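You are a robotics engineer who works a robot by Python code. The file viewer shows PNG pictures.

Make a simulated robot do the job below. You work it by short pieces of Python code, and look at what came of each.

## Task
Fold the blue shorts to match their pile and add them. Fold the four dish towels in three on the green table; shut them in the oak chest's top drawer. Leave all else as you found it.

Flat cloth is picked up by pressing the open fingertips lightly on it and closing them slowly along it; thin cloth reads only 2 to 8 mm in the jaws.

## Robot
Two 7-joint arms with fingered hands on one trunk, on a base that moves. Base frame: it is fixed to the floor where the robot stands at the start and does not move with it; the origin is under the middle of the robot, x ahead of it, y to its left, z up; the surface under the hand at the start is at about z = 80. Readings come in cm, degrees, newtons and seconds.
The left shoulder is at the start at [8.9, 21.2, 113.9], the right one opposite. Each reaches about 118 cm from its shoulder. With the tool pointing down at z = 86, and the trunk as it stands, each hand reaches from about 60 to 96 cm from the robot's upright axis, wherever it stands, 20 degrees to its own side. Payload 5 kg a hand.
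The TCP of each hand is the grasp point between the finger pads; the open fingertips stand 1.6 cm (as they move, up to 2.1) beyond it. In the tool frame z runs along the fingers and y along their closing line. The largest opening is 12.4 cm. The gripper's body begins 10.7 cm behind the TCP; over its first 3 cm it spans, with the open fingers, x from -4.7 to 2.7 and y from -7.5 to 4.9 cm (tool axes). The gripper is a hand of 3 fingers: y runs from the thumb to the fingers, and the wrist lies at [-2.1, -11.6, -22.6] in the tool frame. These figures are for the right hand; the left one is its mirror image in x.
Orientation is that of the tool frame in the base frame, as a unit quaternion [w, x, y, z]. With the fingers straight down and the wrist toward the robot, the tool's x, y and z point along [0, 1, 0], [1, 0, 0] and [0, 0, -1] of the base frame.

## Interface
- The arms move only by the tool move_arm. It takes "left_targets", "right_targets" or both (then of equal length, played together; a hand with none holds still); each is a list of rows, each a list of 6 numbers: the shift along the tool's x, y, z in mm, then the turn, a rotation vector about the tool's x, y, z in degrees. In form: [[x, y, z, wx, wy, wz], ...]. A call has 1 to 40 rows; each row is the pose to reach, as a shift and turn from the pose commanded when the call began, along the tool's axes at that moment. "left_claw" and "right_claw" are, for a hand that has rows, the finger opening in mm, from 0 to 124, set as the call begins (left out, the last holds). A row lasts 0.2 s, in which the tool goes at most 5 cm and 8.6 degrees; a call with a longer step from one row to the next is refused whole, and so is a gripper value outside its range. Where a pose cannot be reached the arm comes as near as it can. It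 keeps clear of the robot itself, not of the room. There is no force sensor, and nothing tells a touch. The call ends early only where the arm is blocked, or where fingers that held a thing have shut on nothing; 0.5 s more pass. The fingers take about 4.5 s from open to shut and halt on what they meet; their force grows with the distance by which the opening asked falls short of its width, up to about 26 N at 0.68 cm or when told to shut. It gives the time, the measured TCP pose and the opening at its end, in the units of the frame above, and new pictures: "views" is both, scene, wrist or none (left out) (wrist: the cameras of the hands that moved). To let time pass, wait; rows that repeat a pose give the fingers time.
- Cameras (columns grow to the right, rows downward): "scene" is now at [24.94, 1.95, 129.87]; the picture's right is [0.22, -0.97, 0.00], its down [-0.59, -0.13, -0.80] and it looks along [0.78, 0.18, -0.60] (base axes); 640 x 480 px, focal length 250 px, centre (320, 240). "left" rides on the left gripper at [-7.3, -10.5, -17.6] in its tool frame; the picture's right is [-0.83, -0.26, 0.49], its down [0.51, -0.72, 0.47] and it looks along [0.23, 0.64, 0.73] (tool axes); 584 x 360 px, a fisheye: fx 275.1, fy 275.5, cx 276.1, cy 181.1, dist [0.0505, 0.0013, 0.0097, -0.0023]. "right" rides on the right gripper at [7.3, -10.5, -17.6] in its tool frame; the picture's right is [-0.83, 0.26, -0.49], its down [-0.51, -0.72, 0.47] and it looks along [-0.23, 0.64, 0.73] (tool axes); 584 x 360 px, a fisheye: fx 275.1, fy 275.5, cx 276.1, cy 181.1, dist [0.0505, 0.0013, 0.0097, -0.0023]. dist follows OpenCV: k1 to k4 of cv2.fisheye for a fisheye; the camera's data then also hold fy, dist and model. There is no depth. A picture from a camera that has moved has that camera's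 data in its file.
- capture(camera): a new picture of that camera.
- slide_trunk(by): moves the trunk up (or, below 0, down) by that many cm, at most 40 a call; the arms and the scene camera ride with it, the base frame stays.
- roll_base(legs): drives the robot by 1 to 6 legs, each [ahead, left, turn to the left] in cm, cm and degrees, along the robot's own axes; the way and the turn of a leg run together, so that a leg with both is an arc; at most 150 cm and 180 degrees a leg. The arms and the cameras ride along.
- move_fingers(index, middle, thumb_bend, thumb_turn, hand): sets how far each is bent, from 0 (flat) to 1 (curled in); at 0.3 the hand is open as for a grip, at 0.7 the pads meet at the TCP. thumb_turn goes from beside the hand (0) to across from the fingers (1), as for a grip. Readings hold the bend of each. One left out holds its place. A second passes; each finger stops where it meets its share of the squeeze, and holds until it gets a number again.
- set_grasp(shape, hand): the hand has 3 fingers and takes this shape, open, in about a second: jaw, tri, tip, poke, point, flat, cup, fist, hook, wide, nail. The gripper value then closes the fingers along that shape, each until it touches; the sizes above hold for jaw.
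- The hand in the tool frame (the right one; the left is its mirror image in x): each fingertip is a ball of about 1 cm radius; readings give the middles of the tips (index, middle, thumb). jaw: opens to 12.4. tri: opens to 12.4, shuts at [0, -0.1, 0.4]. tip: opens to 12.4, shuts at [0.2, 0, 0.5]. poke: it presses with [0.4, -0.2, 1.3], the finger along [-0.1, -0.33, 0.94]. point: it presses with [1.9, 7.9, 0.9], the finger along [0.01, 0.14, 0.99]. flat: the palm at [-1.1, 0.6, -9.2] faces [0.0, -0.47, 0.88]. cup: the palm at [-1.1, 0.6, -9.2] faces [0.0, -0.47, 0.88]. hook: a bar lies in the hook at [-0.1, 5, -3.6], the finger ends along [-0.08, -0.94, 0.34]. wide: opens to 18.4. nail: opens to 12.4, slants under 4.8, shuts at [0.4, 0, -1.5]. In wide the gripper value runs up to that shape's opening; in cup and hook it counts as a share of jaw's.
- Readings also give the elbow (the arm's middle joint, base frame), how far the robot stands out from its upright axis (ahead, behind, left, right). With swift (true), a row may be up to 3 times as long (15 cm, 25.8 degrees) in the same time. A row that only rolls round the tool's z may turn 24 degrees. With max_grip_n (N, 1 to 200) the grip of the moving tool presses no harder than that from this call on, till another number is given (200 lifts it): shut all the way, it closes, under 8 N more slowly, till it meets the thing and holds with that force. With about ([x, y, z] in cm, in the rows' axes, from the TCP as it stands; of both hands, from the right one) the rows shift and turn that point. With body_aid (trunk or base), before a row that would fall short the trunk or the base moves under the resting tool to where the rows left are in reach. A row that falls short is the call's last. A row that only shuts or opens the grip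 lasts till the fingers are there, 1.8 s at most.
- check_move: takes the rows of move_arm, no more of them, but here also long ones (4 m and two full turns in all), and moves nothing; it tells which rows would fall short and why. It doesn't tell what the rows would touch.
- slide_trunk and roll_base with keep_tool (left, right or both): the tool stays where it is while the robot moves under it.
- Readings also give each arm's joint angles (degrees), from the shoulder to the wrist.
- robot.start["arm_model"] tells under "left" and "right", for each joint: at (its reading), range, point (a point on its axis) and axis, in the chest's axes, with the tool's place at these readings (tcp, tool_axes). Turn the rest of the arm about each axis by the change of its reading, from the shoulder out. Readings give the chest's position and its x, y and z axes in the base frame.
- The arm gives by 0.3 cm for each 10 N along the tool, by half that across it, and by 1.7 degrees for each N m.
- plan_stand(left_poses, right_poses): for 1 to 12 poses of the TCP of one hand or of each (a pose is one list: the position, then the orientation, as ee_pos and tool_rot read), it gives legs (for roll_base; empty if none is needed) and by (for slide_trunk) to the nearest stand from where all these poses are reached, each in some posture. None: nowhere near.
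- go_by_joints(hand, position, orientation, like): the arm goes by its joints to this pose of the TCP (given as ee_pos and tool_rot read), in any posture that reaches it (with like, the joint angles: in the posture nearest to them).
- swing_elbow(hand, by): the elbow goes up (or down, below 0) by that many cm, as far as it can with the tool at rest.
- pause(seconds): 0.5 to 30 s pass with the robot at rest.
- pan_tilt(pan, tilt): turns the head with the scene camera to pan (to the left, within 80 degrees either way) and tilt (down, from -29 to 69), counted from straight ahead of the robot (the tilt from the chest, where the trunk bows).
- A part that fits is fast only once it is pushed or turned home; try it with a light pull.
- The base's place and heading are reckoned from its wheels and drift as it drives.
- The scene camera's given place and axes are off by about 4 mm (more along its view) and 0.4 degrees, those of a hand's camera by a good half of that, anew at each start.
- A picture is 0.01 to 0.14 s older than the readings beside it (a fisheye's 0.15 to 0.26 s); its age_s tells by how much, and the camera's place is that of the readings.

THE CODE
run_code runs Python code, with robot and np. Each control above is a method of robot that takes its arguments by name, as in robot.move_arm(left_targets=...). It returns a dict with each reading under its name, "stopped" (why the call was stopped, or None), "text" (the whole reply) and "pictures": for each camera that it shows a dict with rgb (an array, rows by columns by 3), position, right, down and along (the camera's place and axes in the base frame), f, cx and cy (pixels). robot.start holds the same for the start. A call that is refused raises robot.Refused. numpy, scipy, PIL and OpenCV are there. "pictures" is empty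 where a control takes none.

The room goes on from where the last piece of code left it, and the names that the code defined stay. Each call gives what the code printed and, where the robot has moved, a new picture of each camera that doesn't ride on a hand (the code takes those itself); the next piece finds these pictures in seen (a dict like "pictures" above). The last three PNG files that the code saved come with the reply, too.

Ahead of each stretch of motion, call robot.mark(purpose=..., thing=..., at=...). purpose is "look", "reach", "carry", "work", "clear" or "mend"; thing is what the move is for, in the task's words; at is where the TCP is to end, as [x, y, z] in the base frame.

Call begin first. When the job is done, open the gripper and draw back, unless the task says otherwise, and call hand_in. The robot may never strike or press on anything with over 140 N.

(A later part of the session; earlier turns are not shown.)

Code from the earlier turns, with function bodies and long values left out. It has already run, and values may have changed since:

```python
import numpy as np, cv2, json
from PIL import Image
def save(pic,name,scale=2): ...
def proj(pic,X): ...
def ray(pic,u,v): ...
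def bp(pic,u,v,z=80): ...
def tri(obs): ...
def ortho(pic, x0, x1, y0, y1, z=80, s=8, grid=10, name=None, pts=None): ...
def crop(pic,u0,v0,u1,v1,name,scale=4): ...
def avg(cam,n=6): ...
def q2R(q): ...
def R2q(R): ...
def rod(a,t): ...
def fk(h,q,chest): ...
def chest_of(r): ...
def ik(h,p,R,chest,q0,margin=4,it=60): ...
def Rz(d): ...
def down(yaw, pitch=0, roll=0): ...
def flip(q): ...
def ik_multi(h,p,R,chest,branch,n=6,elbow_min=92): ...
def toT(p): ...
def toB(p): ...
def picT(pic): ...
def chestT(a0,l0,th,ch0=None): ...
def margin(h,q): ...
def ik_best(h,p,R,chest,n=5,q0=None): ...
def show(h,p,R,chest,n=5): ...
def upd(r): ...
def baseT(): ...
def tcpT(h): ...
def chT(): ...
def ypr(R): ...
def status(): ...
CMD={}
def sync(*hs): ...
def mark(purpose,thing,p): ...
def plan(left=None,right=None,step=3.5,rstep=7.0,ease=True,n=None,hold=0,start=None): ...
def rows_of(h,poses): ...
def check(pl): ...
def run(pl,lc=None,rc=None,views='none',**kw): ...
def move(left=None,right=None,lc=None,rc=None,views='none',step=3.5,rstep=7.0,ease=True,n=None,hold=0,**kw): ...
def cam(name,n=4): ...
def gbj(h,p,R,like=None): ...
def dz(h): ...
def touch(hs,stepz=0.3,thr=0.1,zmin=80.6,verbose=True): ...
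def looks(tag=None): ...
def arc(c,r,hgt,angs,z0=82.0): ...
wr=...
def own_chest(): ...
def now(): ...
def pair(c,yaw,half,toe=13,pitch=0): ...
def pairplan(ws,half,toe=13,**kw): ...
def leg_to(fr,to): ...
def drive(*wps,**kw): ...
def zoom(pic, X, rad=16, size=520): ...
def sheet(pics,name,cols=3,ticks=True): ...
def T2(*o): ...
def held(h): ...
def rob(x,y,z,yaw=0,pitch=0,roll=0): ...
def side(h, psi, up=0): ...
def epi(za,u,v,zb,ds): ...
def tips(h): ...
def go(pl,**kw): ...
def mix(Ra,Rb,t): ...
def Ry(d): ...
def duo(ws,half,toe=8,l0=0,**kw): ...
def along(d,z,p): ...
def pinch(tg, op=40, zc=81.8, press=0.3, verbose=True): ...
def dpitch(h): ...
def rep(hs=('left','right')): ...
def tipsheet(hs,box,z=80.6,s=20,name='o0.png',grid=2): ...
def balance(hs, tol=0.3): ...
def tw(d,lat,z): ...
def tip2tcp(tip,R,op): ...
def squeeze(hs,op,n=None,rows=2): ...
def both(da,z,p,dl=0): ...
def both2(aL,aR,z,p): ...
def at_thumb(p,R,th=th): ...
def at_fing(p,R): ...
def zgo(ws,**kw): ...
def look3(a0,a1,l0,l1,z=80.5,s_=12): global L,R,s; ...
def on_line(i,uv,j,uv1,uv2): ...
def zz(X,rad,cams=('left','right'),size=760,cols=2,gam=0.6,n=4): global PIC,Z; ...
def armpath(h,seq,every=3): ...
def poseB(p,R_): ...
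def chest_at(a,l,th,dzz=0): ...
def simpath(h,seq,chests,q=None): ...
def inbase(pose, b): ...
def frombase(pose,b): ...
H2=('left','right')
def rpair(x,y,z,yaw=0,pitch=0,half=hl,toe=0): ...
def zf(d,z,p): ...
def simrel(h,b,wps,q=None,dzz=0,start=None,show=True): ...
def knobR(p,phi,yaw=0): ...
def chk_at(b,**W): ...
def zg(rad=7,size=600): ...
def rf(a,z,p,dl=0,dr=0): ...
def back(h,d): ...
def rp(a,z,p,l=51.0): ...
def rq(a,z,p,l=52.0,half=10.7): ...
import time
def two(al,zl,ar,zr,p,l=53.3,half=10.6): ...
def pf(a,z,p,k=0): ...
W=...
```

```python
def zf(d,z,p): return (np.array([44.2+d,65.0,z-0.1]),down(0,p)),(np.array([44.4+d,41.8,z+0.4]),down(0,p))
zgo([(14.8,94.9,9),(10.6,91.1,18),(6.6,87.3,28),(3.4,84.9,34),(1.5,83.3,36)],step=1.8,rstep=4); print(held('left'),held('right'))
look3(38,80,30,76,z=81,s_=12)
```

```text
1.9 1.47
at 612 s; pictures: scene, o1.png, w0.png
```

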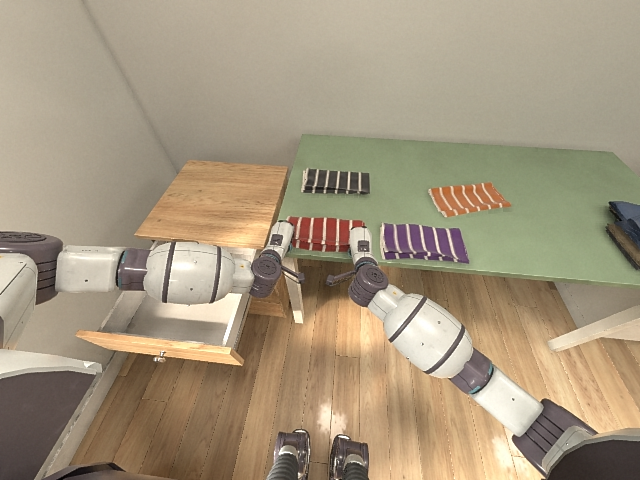

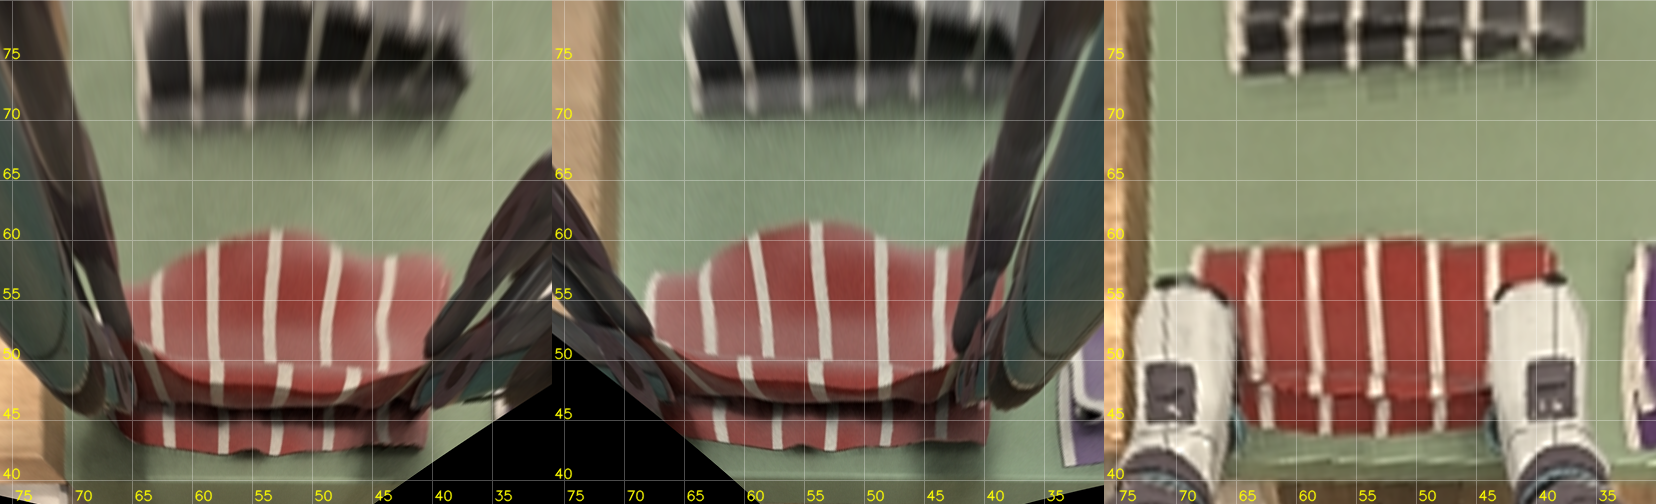

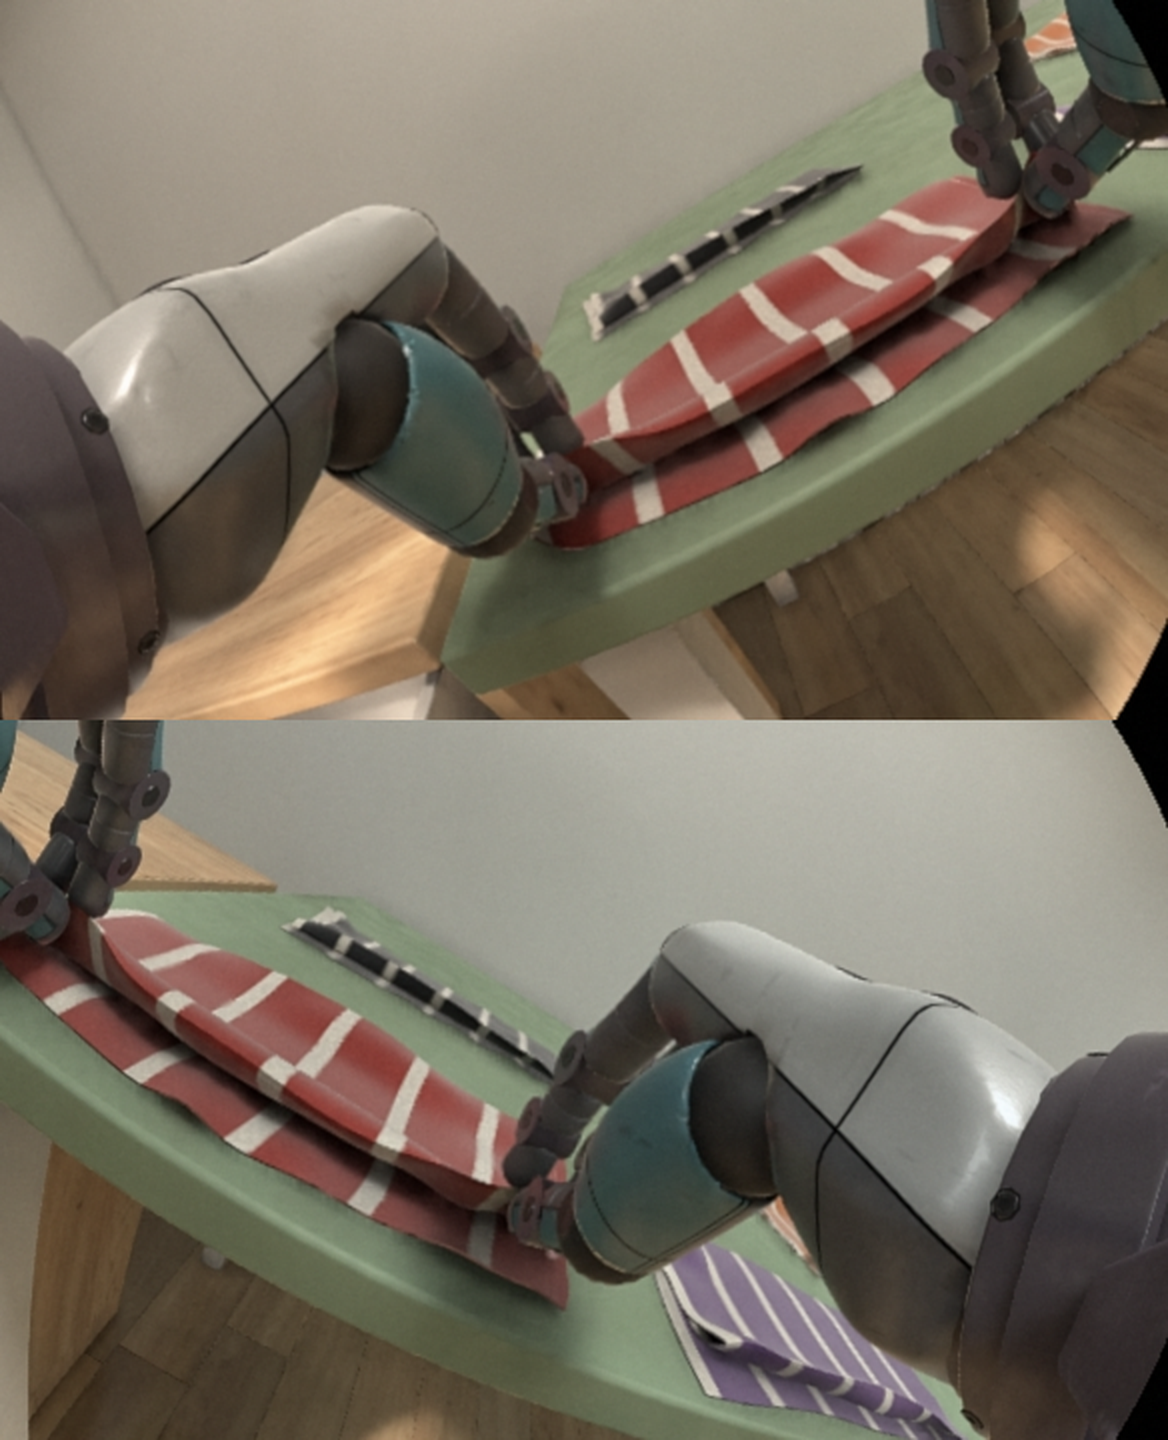

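```python
mark('clear','red dish towel',(46,53.4,88))
squeeze(H2,22,rows=1); sync()
a_,b_=pair((46.5,53.4,89),0,9.6,8,4)
W={h:[(CMD[h][0]-4*CMD[h][1][:,2],CMD[h][1]),e] for h,e in zip(H2,(a_,b_))}
go(plan(**W,step=2.6,rstep=6),lc=44,rc=44); status()
look3(36,70,32,74,z=81,s_=14)
```

```text
t 615.8 base [-18.5, 48.1, -0.1] chest [-19.6, 48.1, 137.5] bow 8.7 travel [-55.5, 0.8] stopped None
   left [46.5, 62.9, 88.94] [-8.0, 4.1, -0.0] w 4.12 q [82, 50, -103, 111, 26, -55, 80] elbow [14, 103, 127]
  right [46.47, 43.86, 88.94] [8.2, 4.2, 0.0] w 4.21 q [40, 29, -49, 109, 14, -76, 46] elbow [6, 6, 101]
at 616 s; pictures: scene, o1.png, w0.png
```

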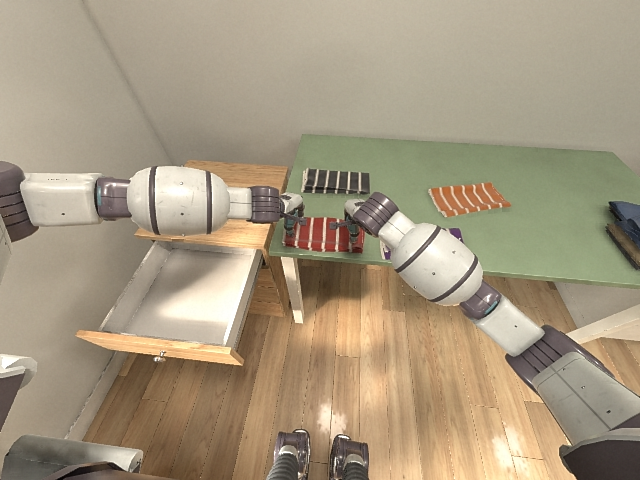

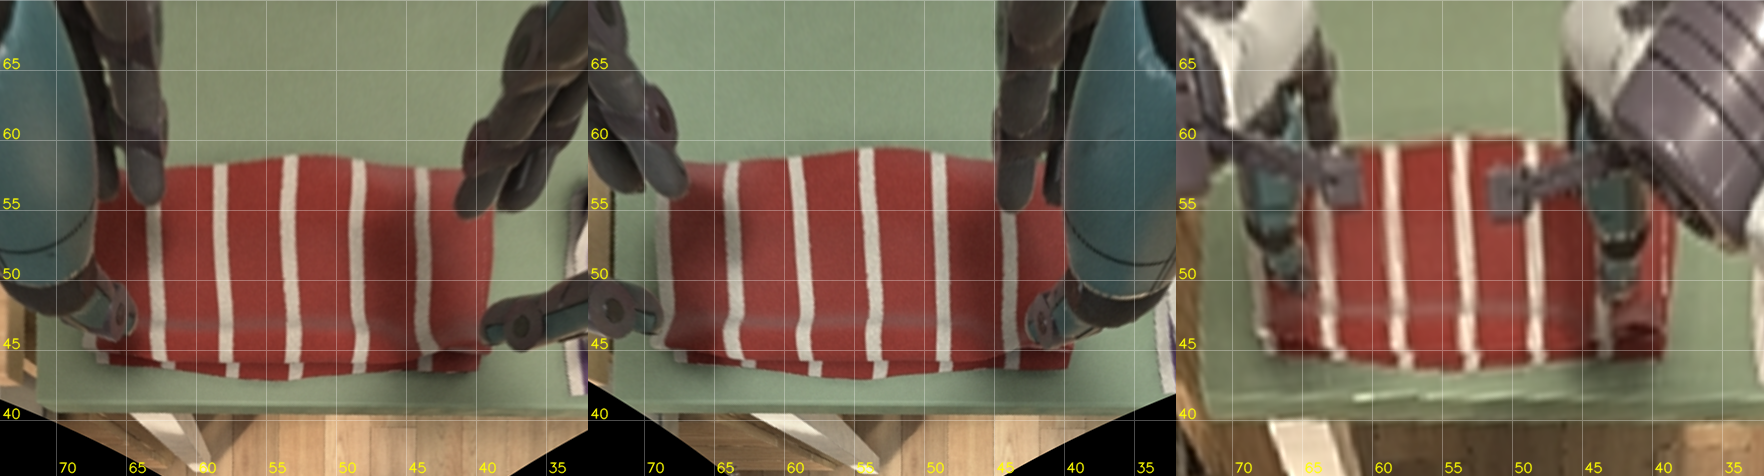

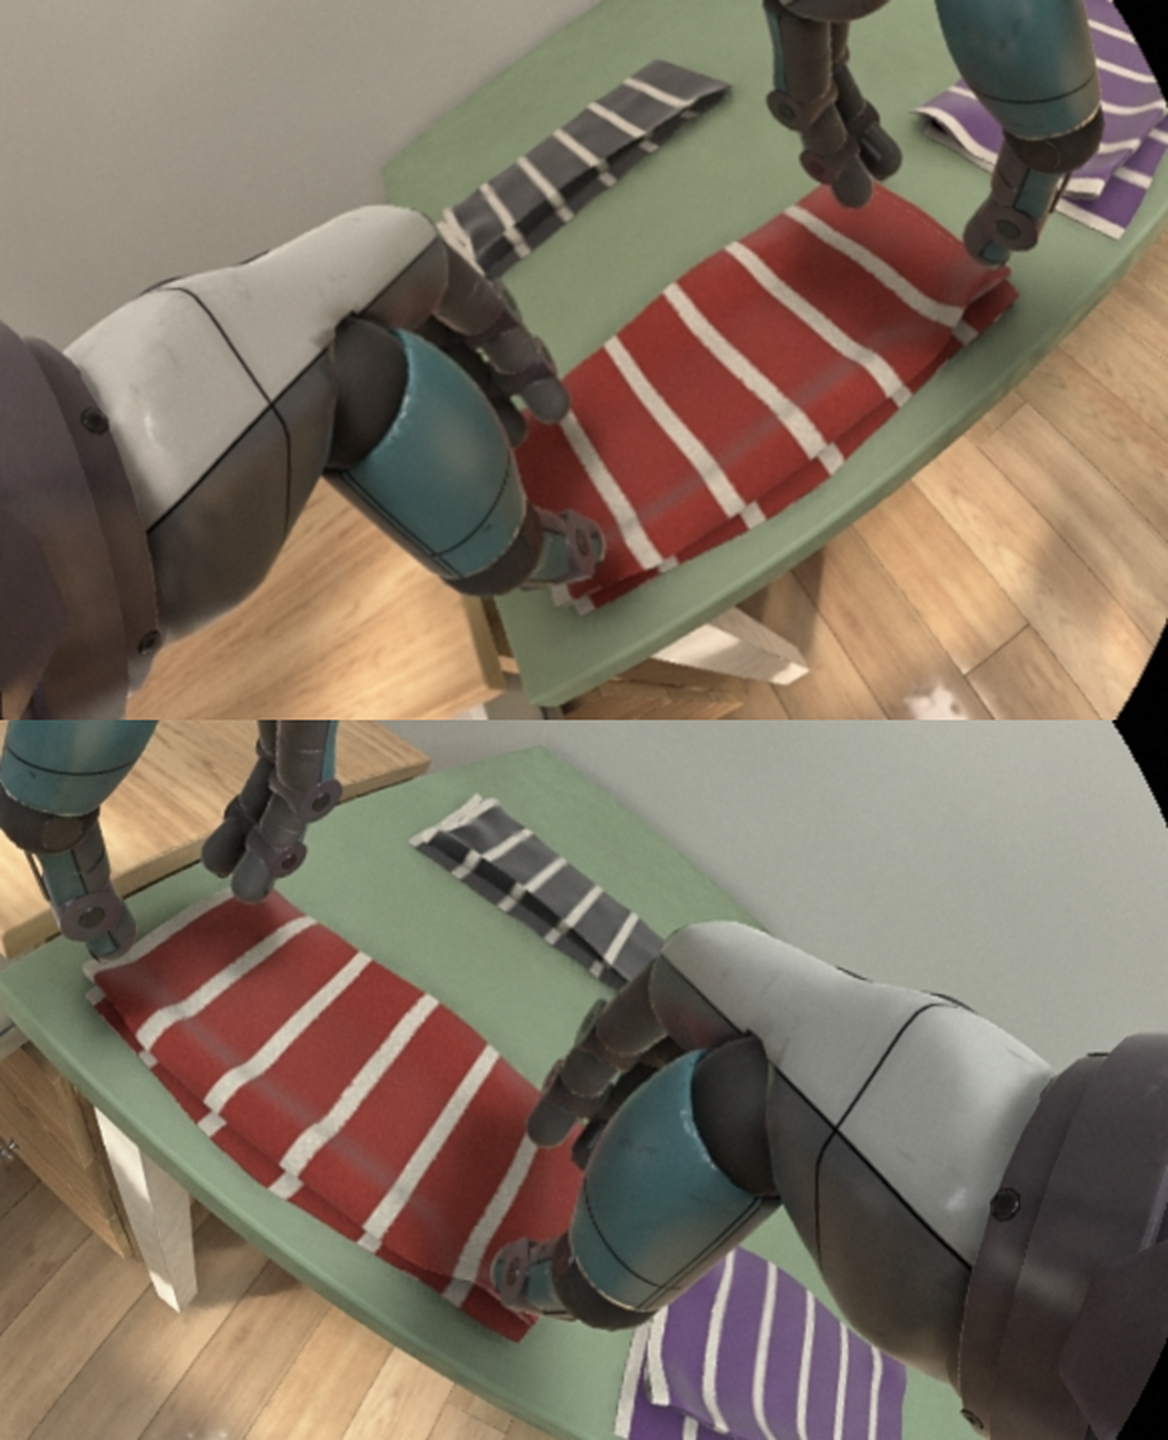

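```python
zz([np.array([44.5,62,81.]),np.array([44.5,45,81.]),np.array([44.5,62,81.]),np.array([44.5,45,81.])],7,cams=('left','right','right','left'),size=700,gam=0.55,n=8)
```

```text
at 616 s; pictures: z.png
```

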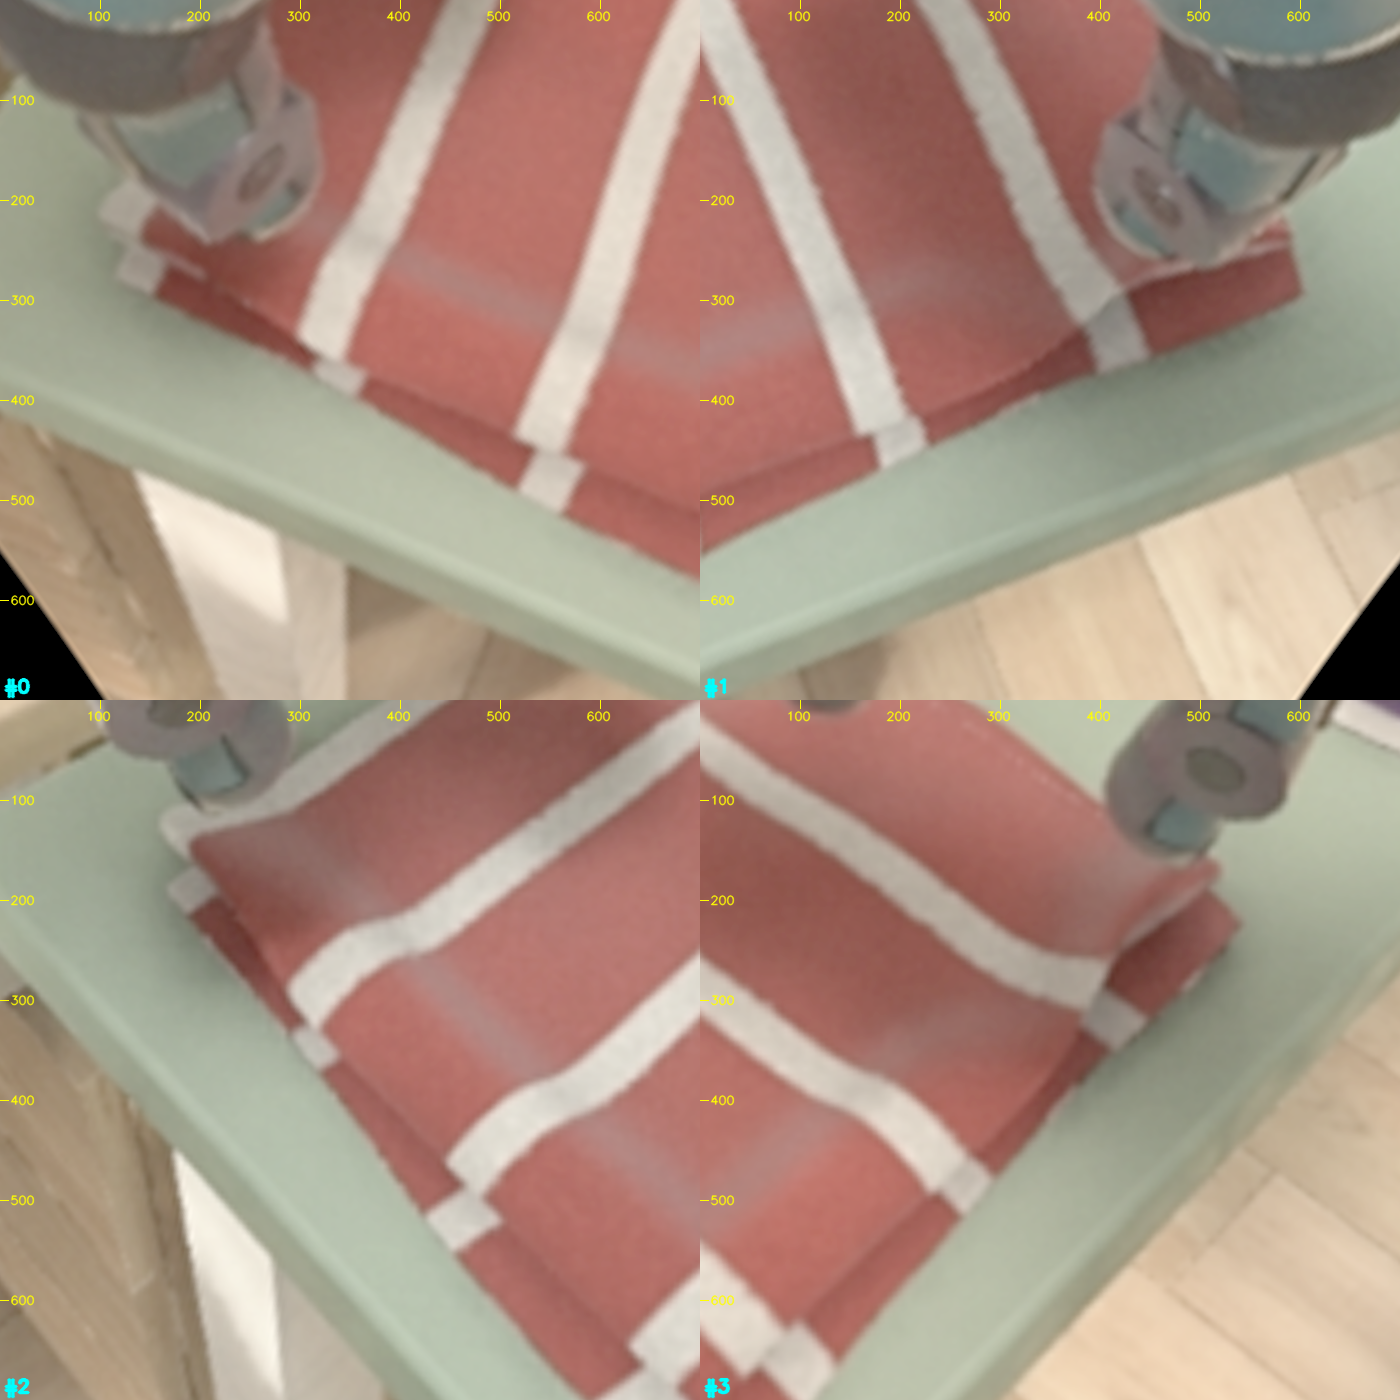

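```python
print(now()); status()
look3(35,95,-25,80,81.5,8)
```

```text
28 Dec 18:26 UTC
None
t 615.8 base [-18.5, 48.1, -0.1] chest [-19.6, 48.1, 137.5] bow 8.7 travel [-55.5, 0.8] stopped None
   left [46.5, 62.9, 88.94] [-8.0, 4.1, -0.0] w 4.12 q [82, 50, -103, 111, 26, -55, 80] elbow [14, 103, 127]
  right [46.47, 43.86, 88.94] [8.2, 4.2, 0.0] w 4.21 q [40, 29, -49, 109, 14, -76, 46] elbow [6, 6, 101]
at 616 s; pictures: w0.png
```

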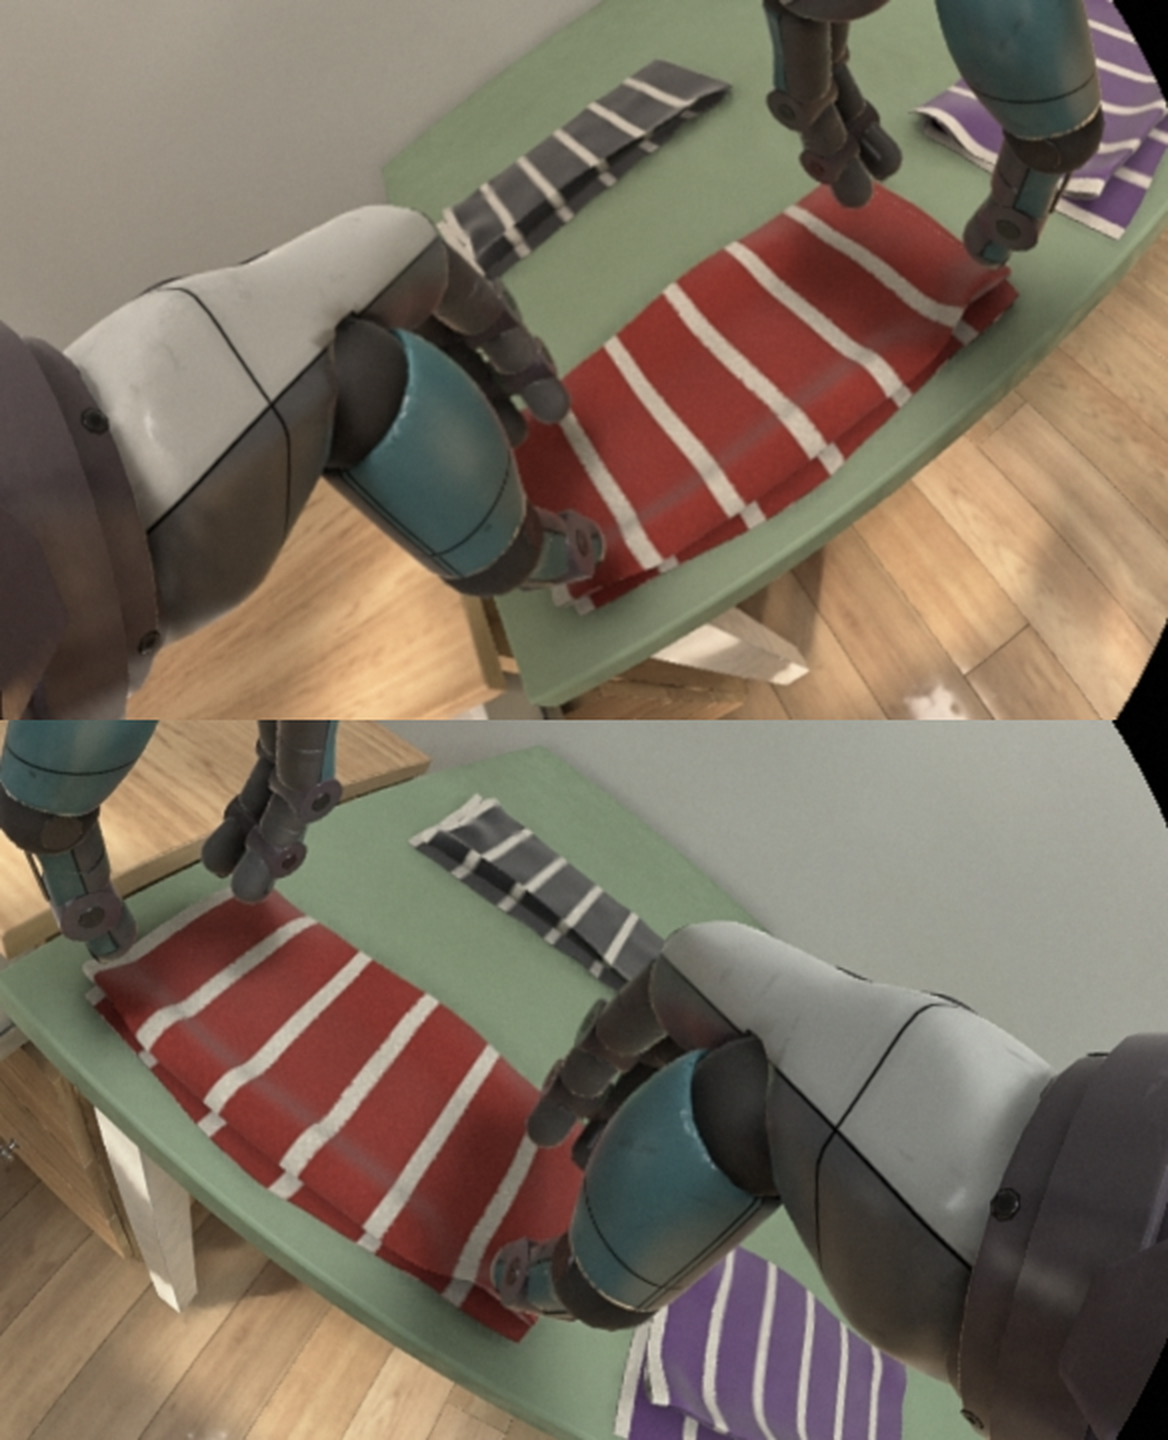

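```python
sync()
mark('reach','red dish towel',[46.5,53.4,81.5])
l_,r_=pair([46.5,53.4,81.4],0,9.55,8,4)
r_=(r_[0]+[0,0,0.3],r_[1])
ok=go(plan(left=[l_],right=[r_],step=2.5),lc=53,rc=53)
rep(); print(np.round(tips('left'),2)); print(np.round(tips('right'),2))
zg(8)
```

```text
dev left [0.02 0.03 0.4 ]
  dev right [-0.   -0.05  0.43]
    left z 81.80 dz 0.40 dpitch 0.14 w 5.12 tips y,z [(3.65, 0.49), (3.76, 0.48), (-3.66, 0.43)]
    right z 82.13 dz 0.43 dpitch 0.04 w 5.14 tips y,z [(3.59, 0.48), (3.63, 0.51), (-3.63, 0.33)]
[[50.05 61.69 81.58]
 [50.47 63.96 81.59]
 [42.95 63.6  81.11]]
[[49.96 45.16 81.9 ]
 [50.33 42.69 81.88]
 [42.93 43.31 81.55]]
at 617 s; pictures: scene, z.png
```

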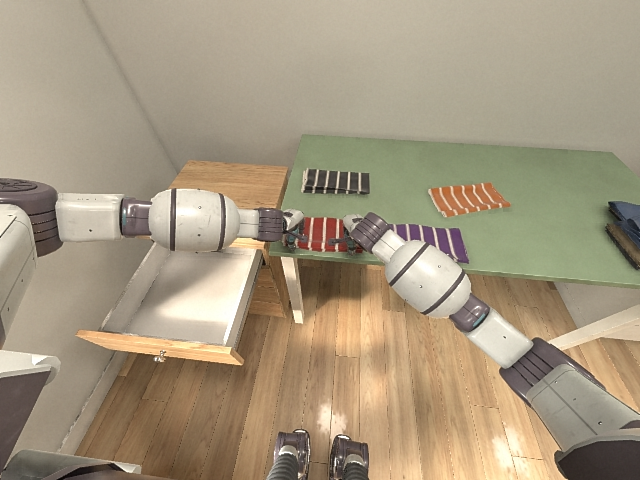

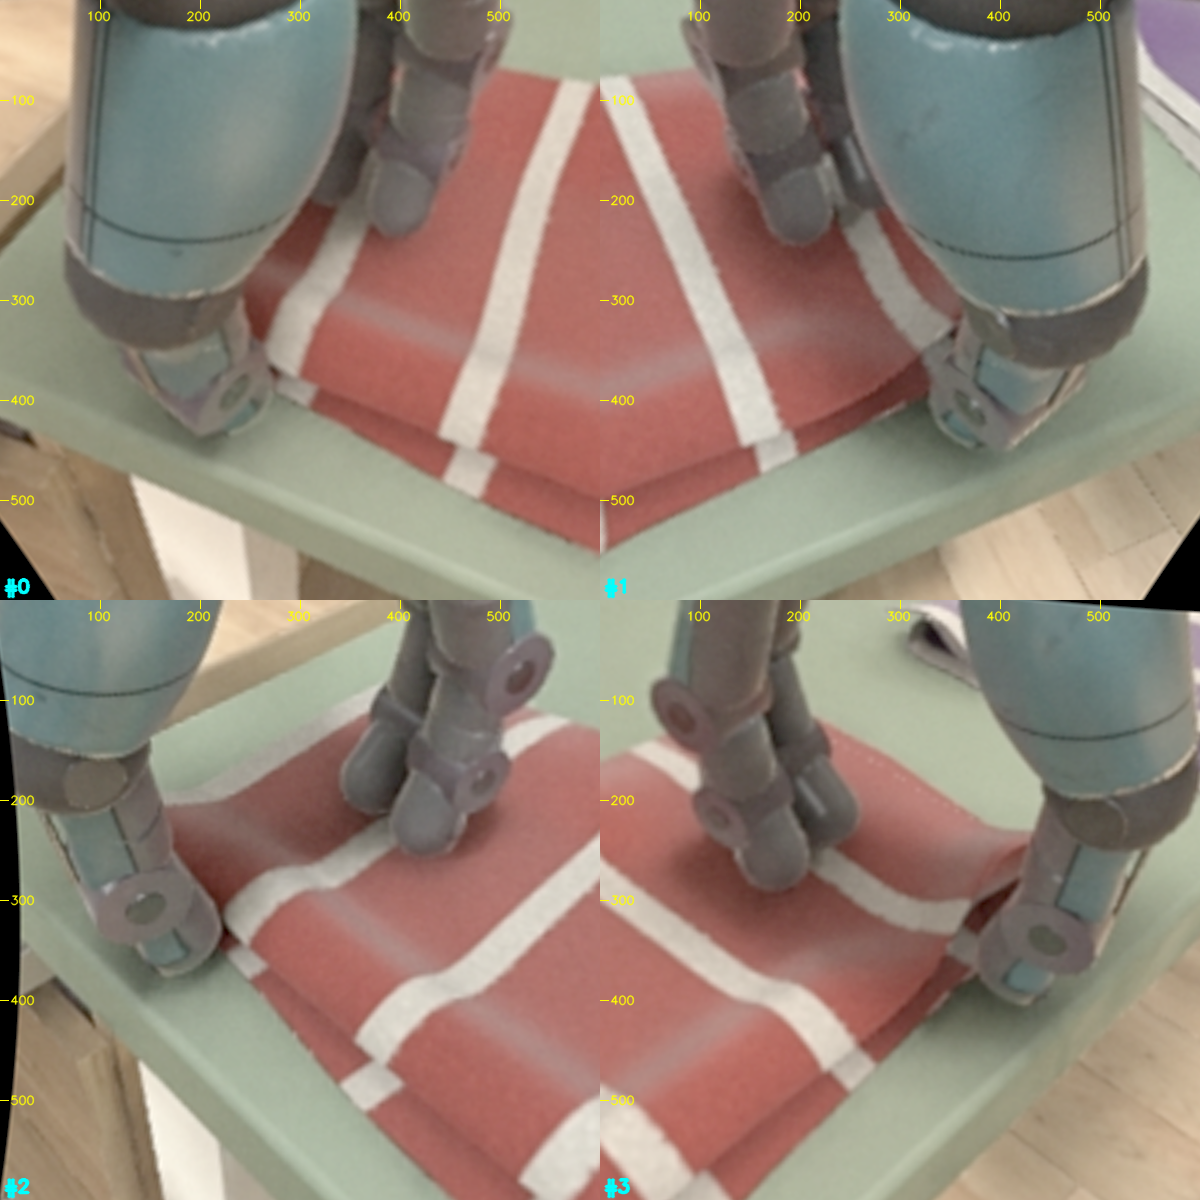

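```python
mark('reach','red dish towel',[48.4,53.4,81.4])
l_,r_=pair([48.35,53.4,81.35],0,9.3,8,10)
r_=(r_[0]+[0,0,0.3],r_[1])
ok=go(plan(left=[l_],right=[r_],n=7,ease=False),lc=16,rc=16)
rep(); print(np.round(tips('left'),2)); print(np.round(tips('right'),2))
zg(7)
```

```text
dev left [0.03 0.02 0.25]
  dev right [0.01 0.03 0.35]
    left z 81.60 dz 0.25 dpitch 0.17 w 1.20 tips y,z [(1.12, 0.31), (1.34, 0.44), (-1.18, 0.05)]
    right z 82.00 dz 0.35 dpitch -0.04 w 0.99 tips y,z [(0.96, 0.43), (0.92, 0.29), (-1.22, 0.22)]
[[49.41 61.7  81.49]
 [49.99 64.08 81.41]
 [47.22 62.74 81.34]]
[[49.25 45.11 81.74]
 [49.52 42.74 81.88]
 [47.2  44.04 81.57]]
at 620 s; pictures: scene, z.png
```

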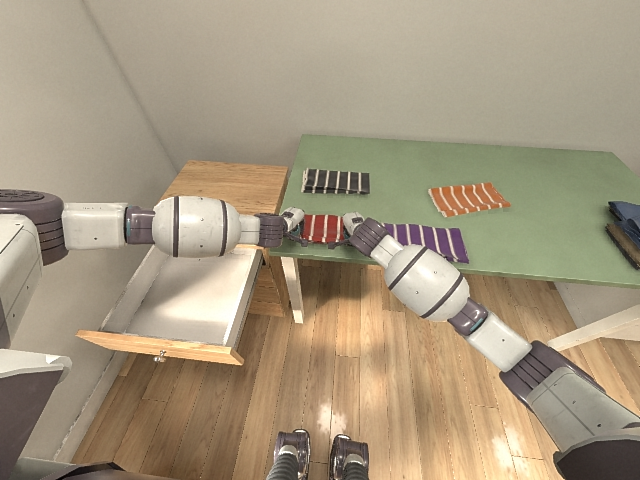

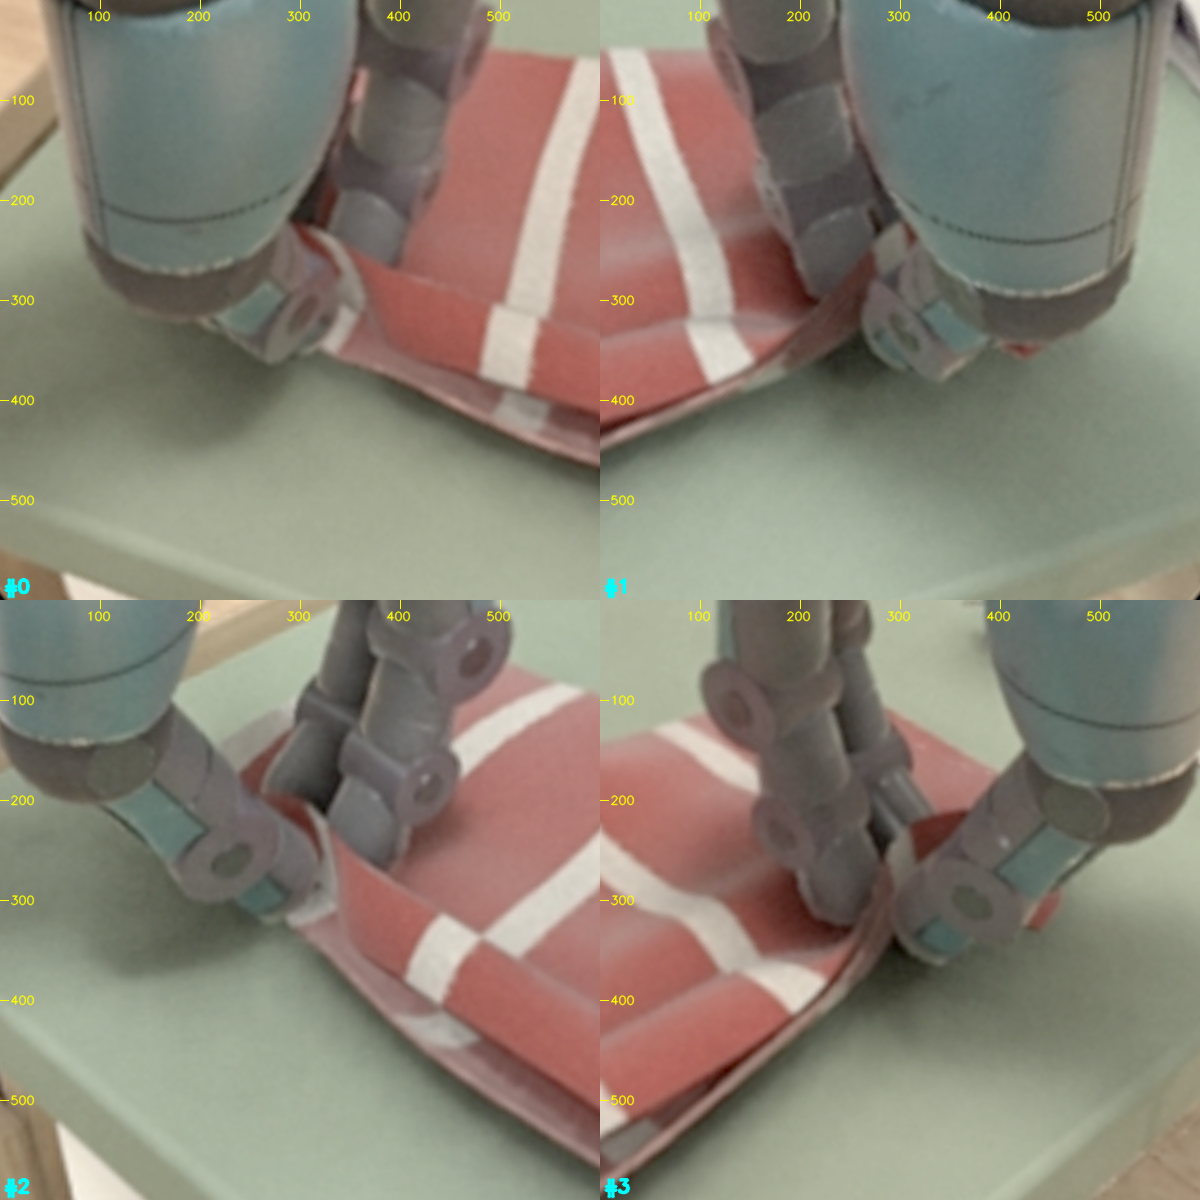

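```python
squeeze(H2,0,200,rows=2)
rep(); print(held('left'),held('right'))
zg(4.5)
```

```text
dev left [-0.01 -0.02  0.26]
  dev right [-0.02 -0.01  0.36]
    left z 81.61 dz 0.26 dpitch 0.17 w 0.58 tips y,z [(1.0, 0.38), (0.96, 0.39), (-0.93, 0.21)]
    right z 82.01 dz 0.36 dpitch -0.04 w 0.29 tips y,z [(0.86, 0.51), (0.78, 0.34), (-1.17, 0.22)]
1.91 1.99
at 621 s; pictures: scene, z.png
```

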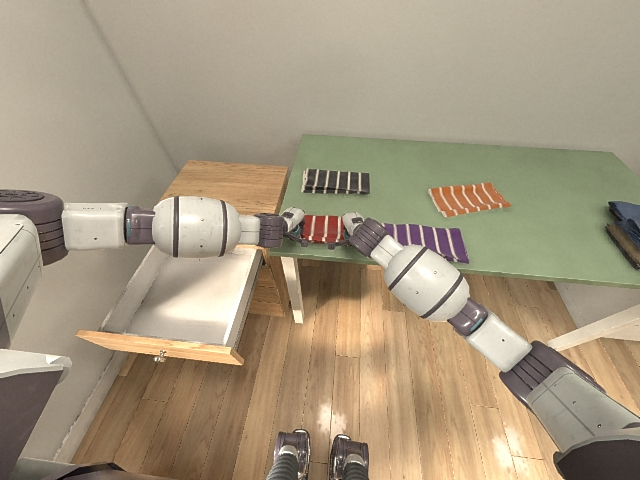

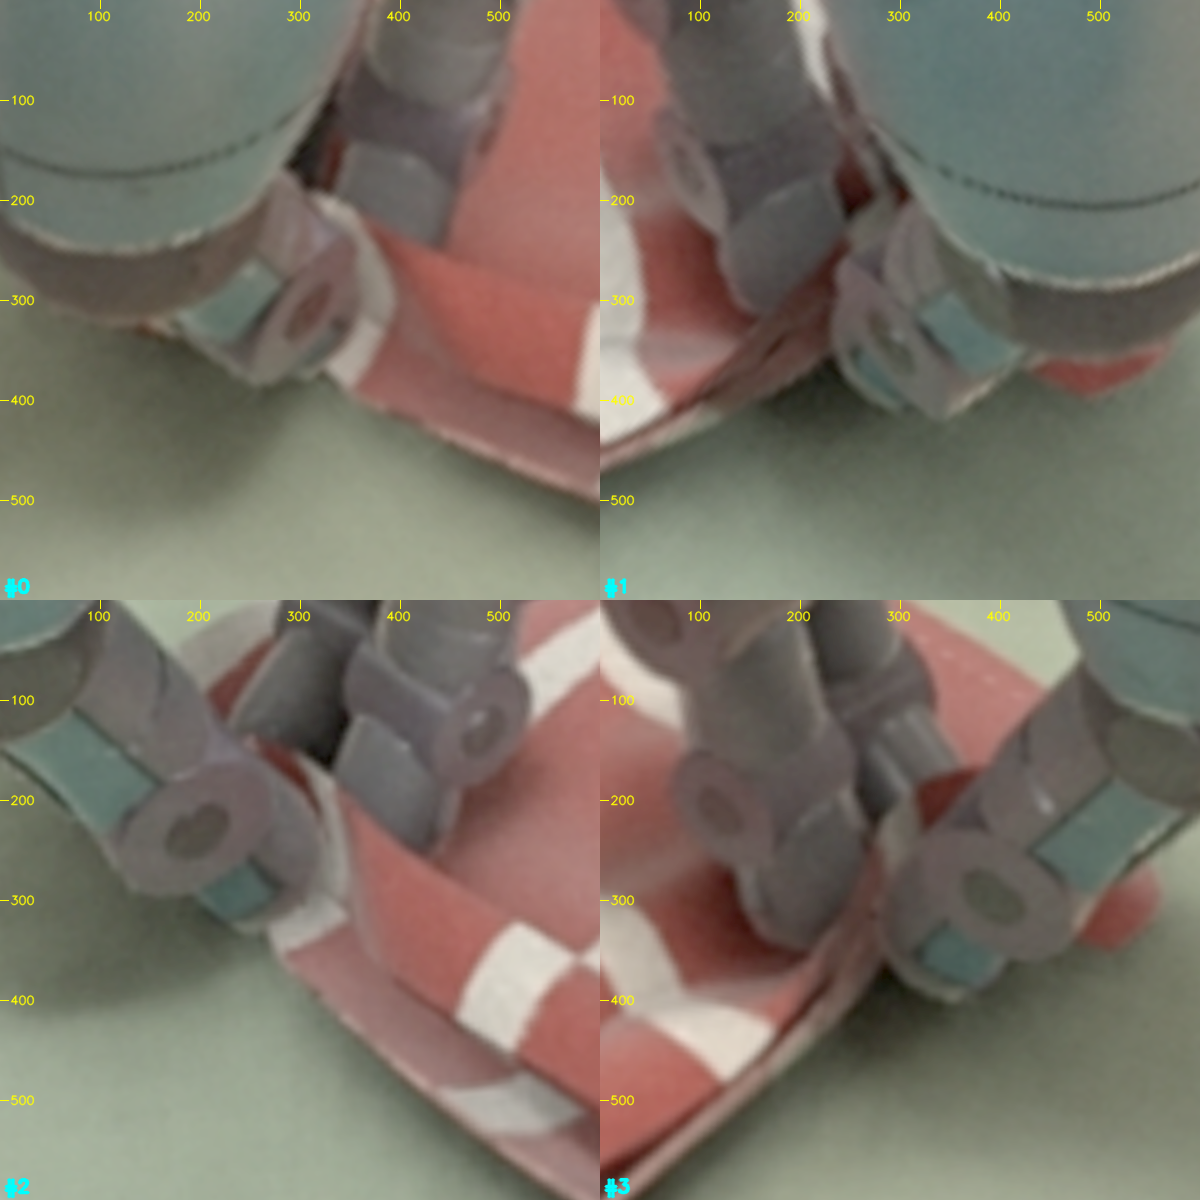

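```python
mark('carry','red dish towel',[49.3,53.4,86.5])
l_,r_=pair([49.3,53.4,86.3],0,9.3,8,10)
r_=(r_[0]+[0,0,0.3],r_[1])
ok=go(plan(left=[l_],right=[r_],step=1.6))
print(held('left'),held('right'))
zg(9)
L=PIC['left'];R=PIC['right']; wr(L,R,'w0.png')
```

```text
1.94 1.85
at 623 s; pictures: scene, z.png, w0.png
```

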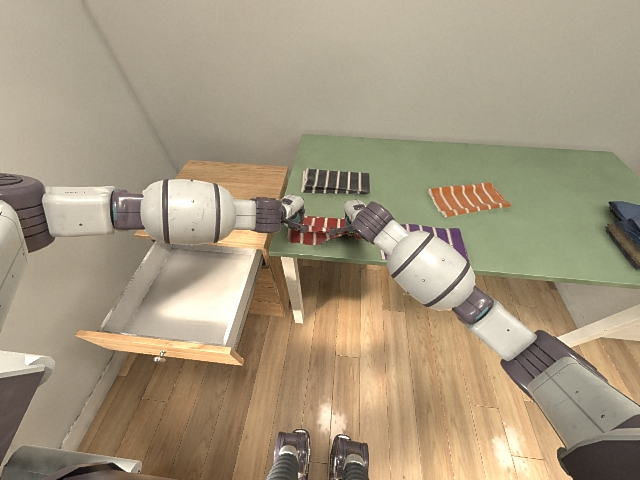

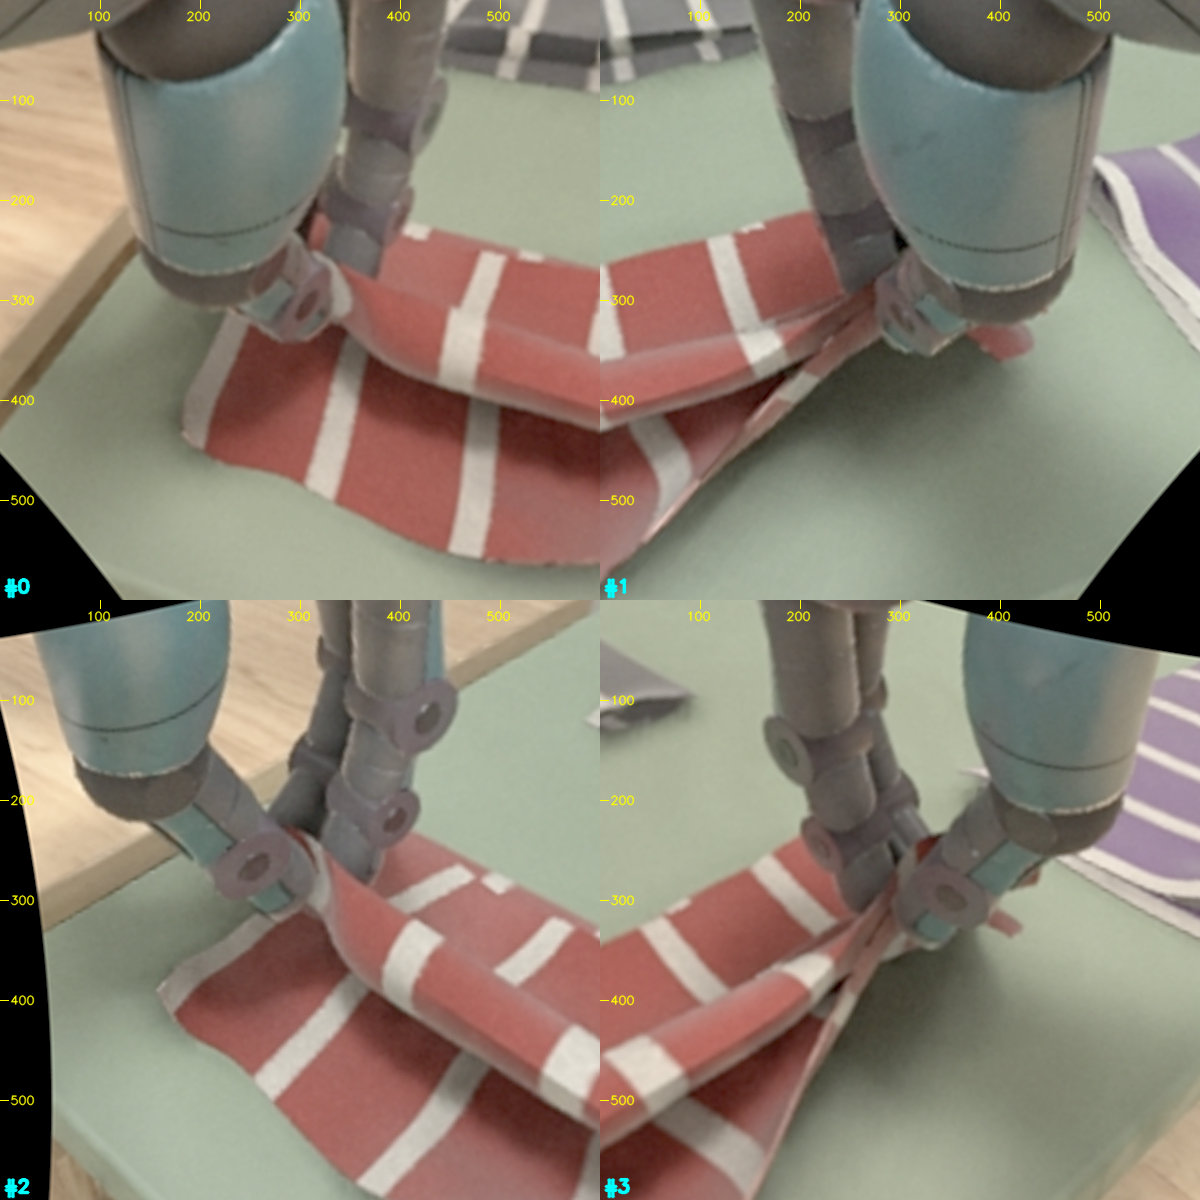

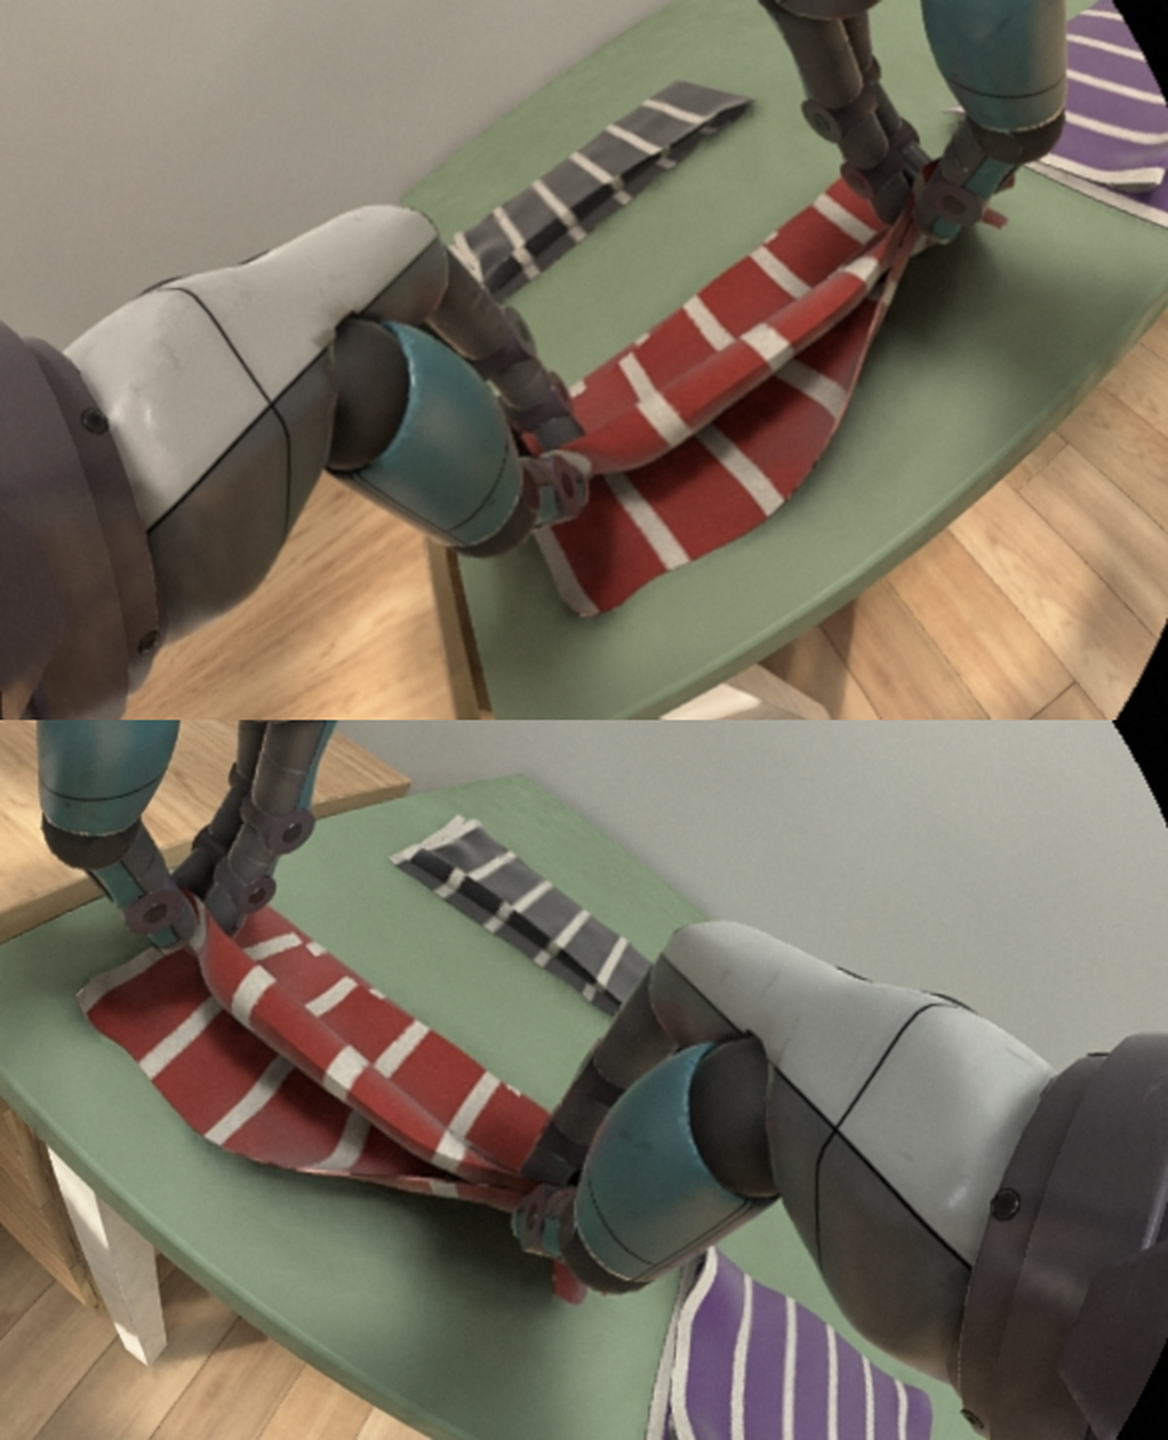

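```python
look3(35,70,30,76,80.3,13)
Image.fromarray(np.hstack([ortho(q,35,70,30,76,z=80.3,s=16,grid=5) for q in (L,R)])).save('o2.png')
```

```text
at 623 s; pictures: o1.png, w0.png, o2.png
```

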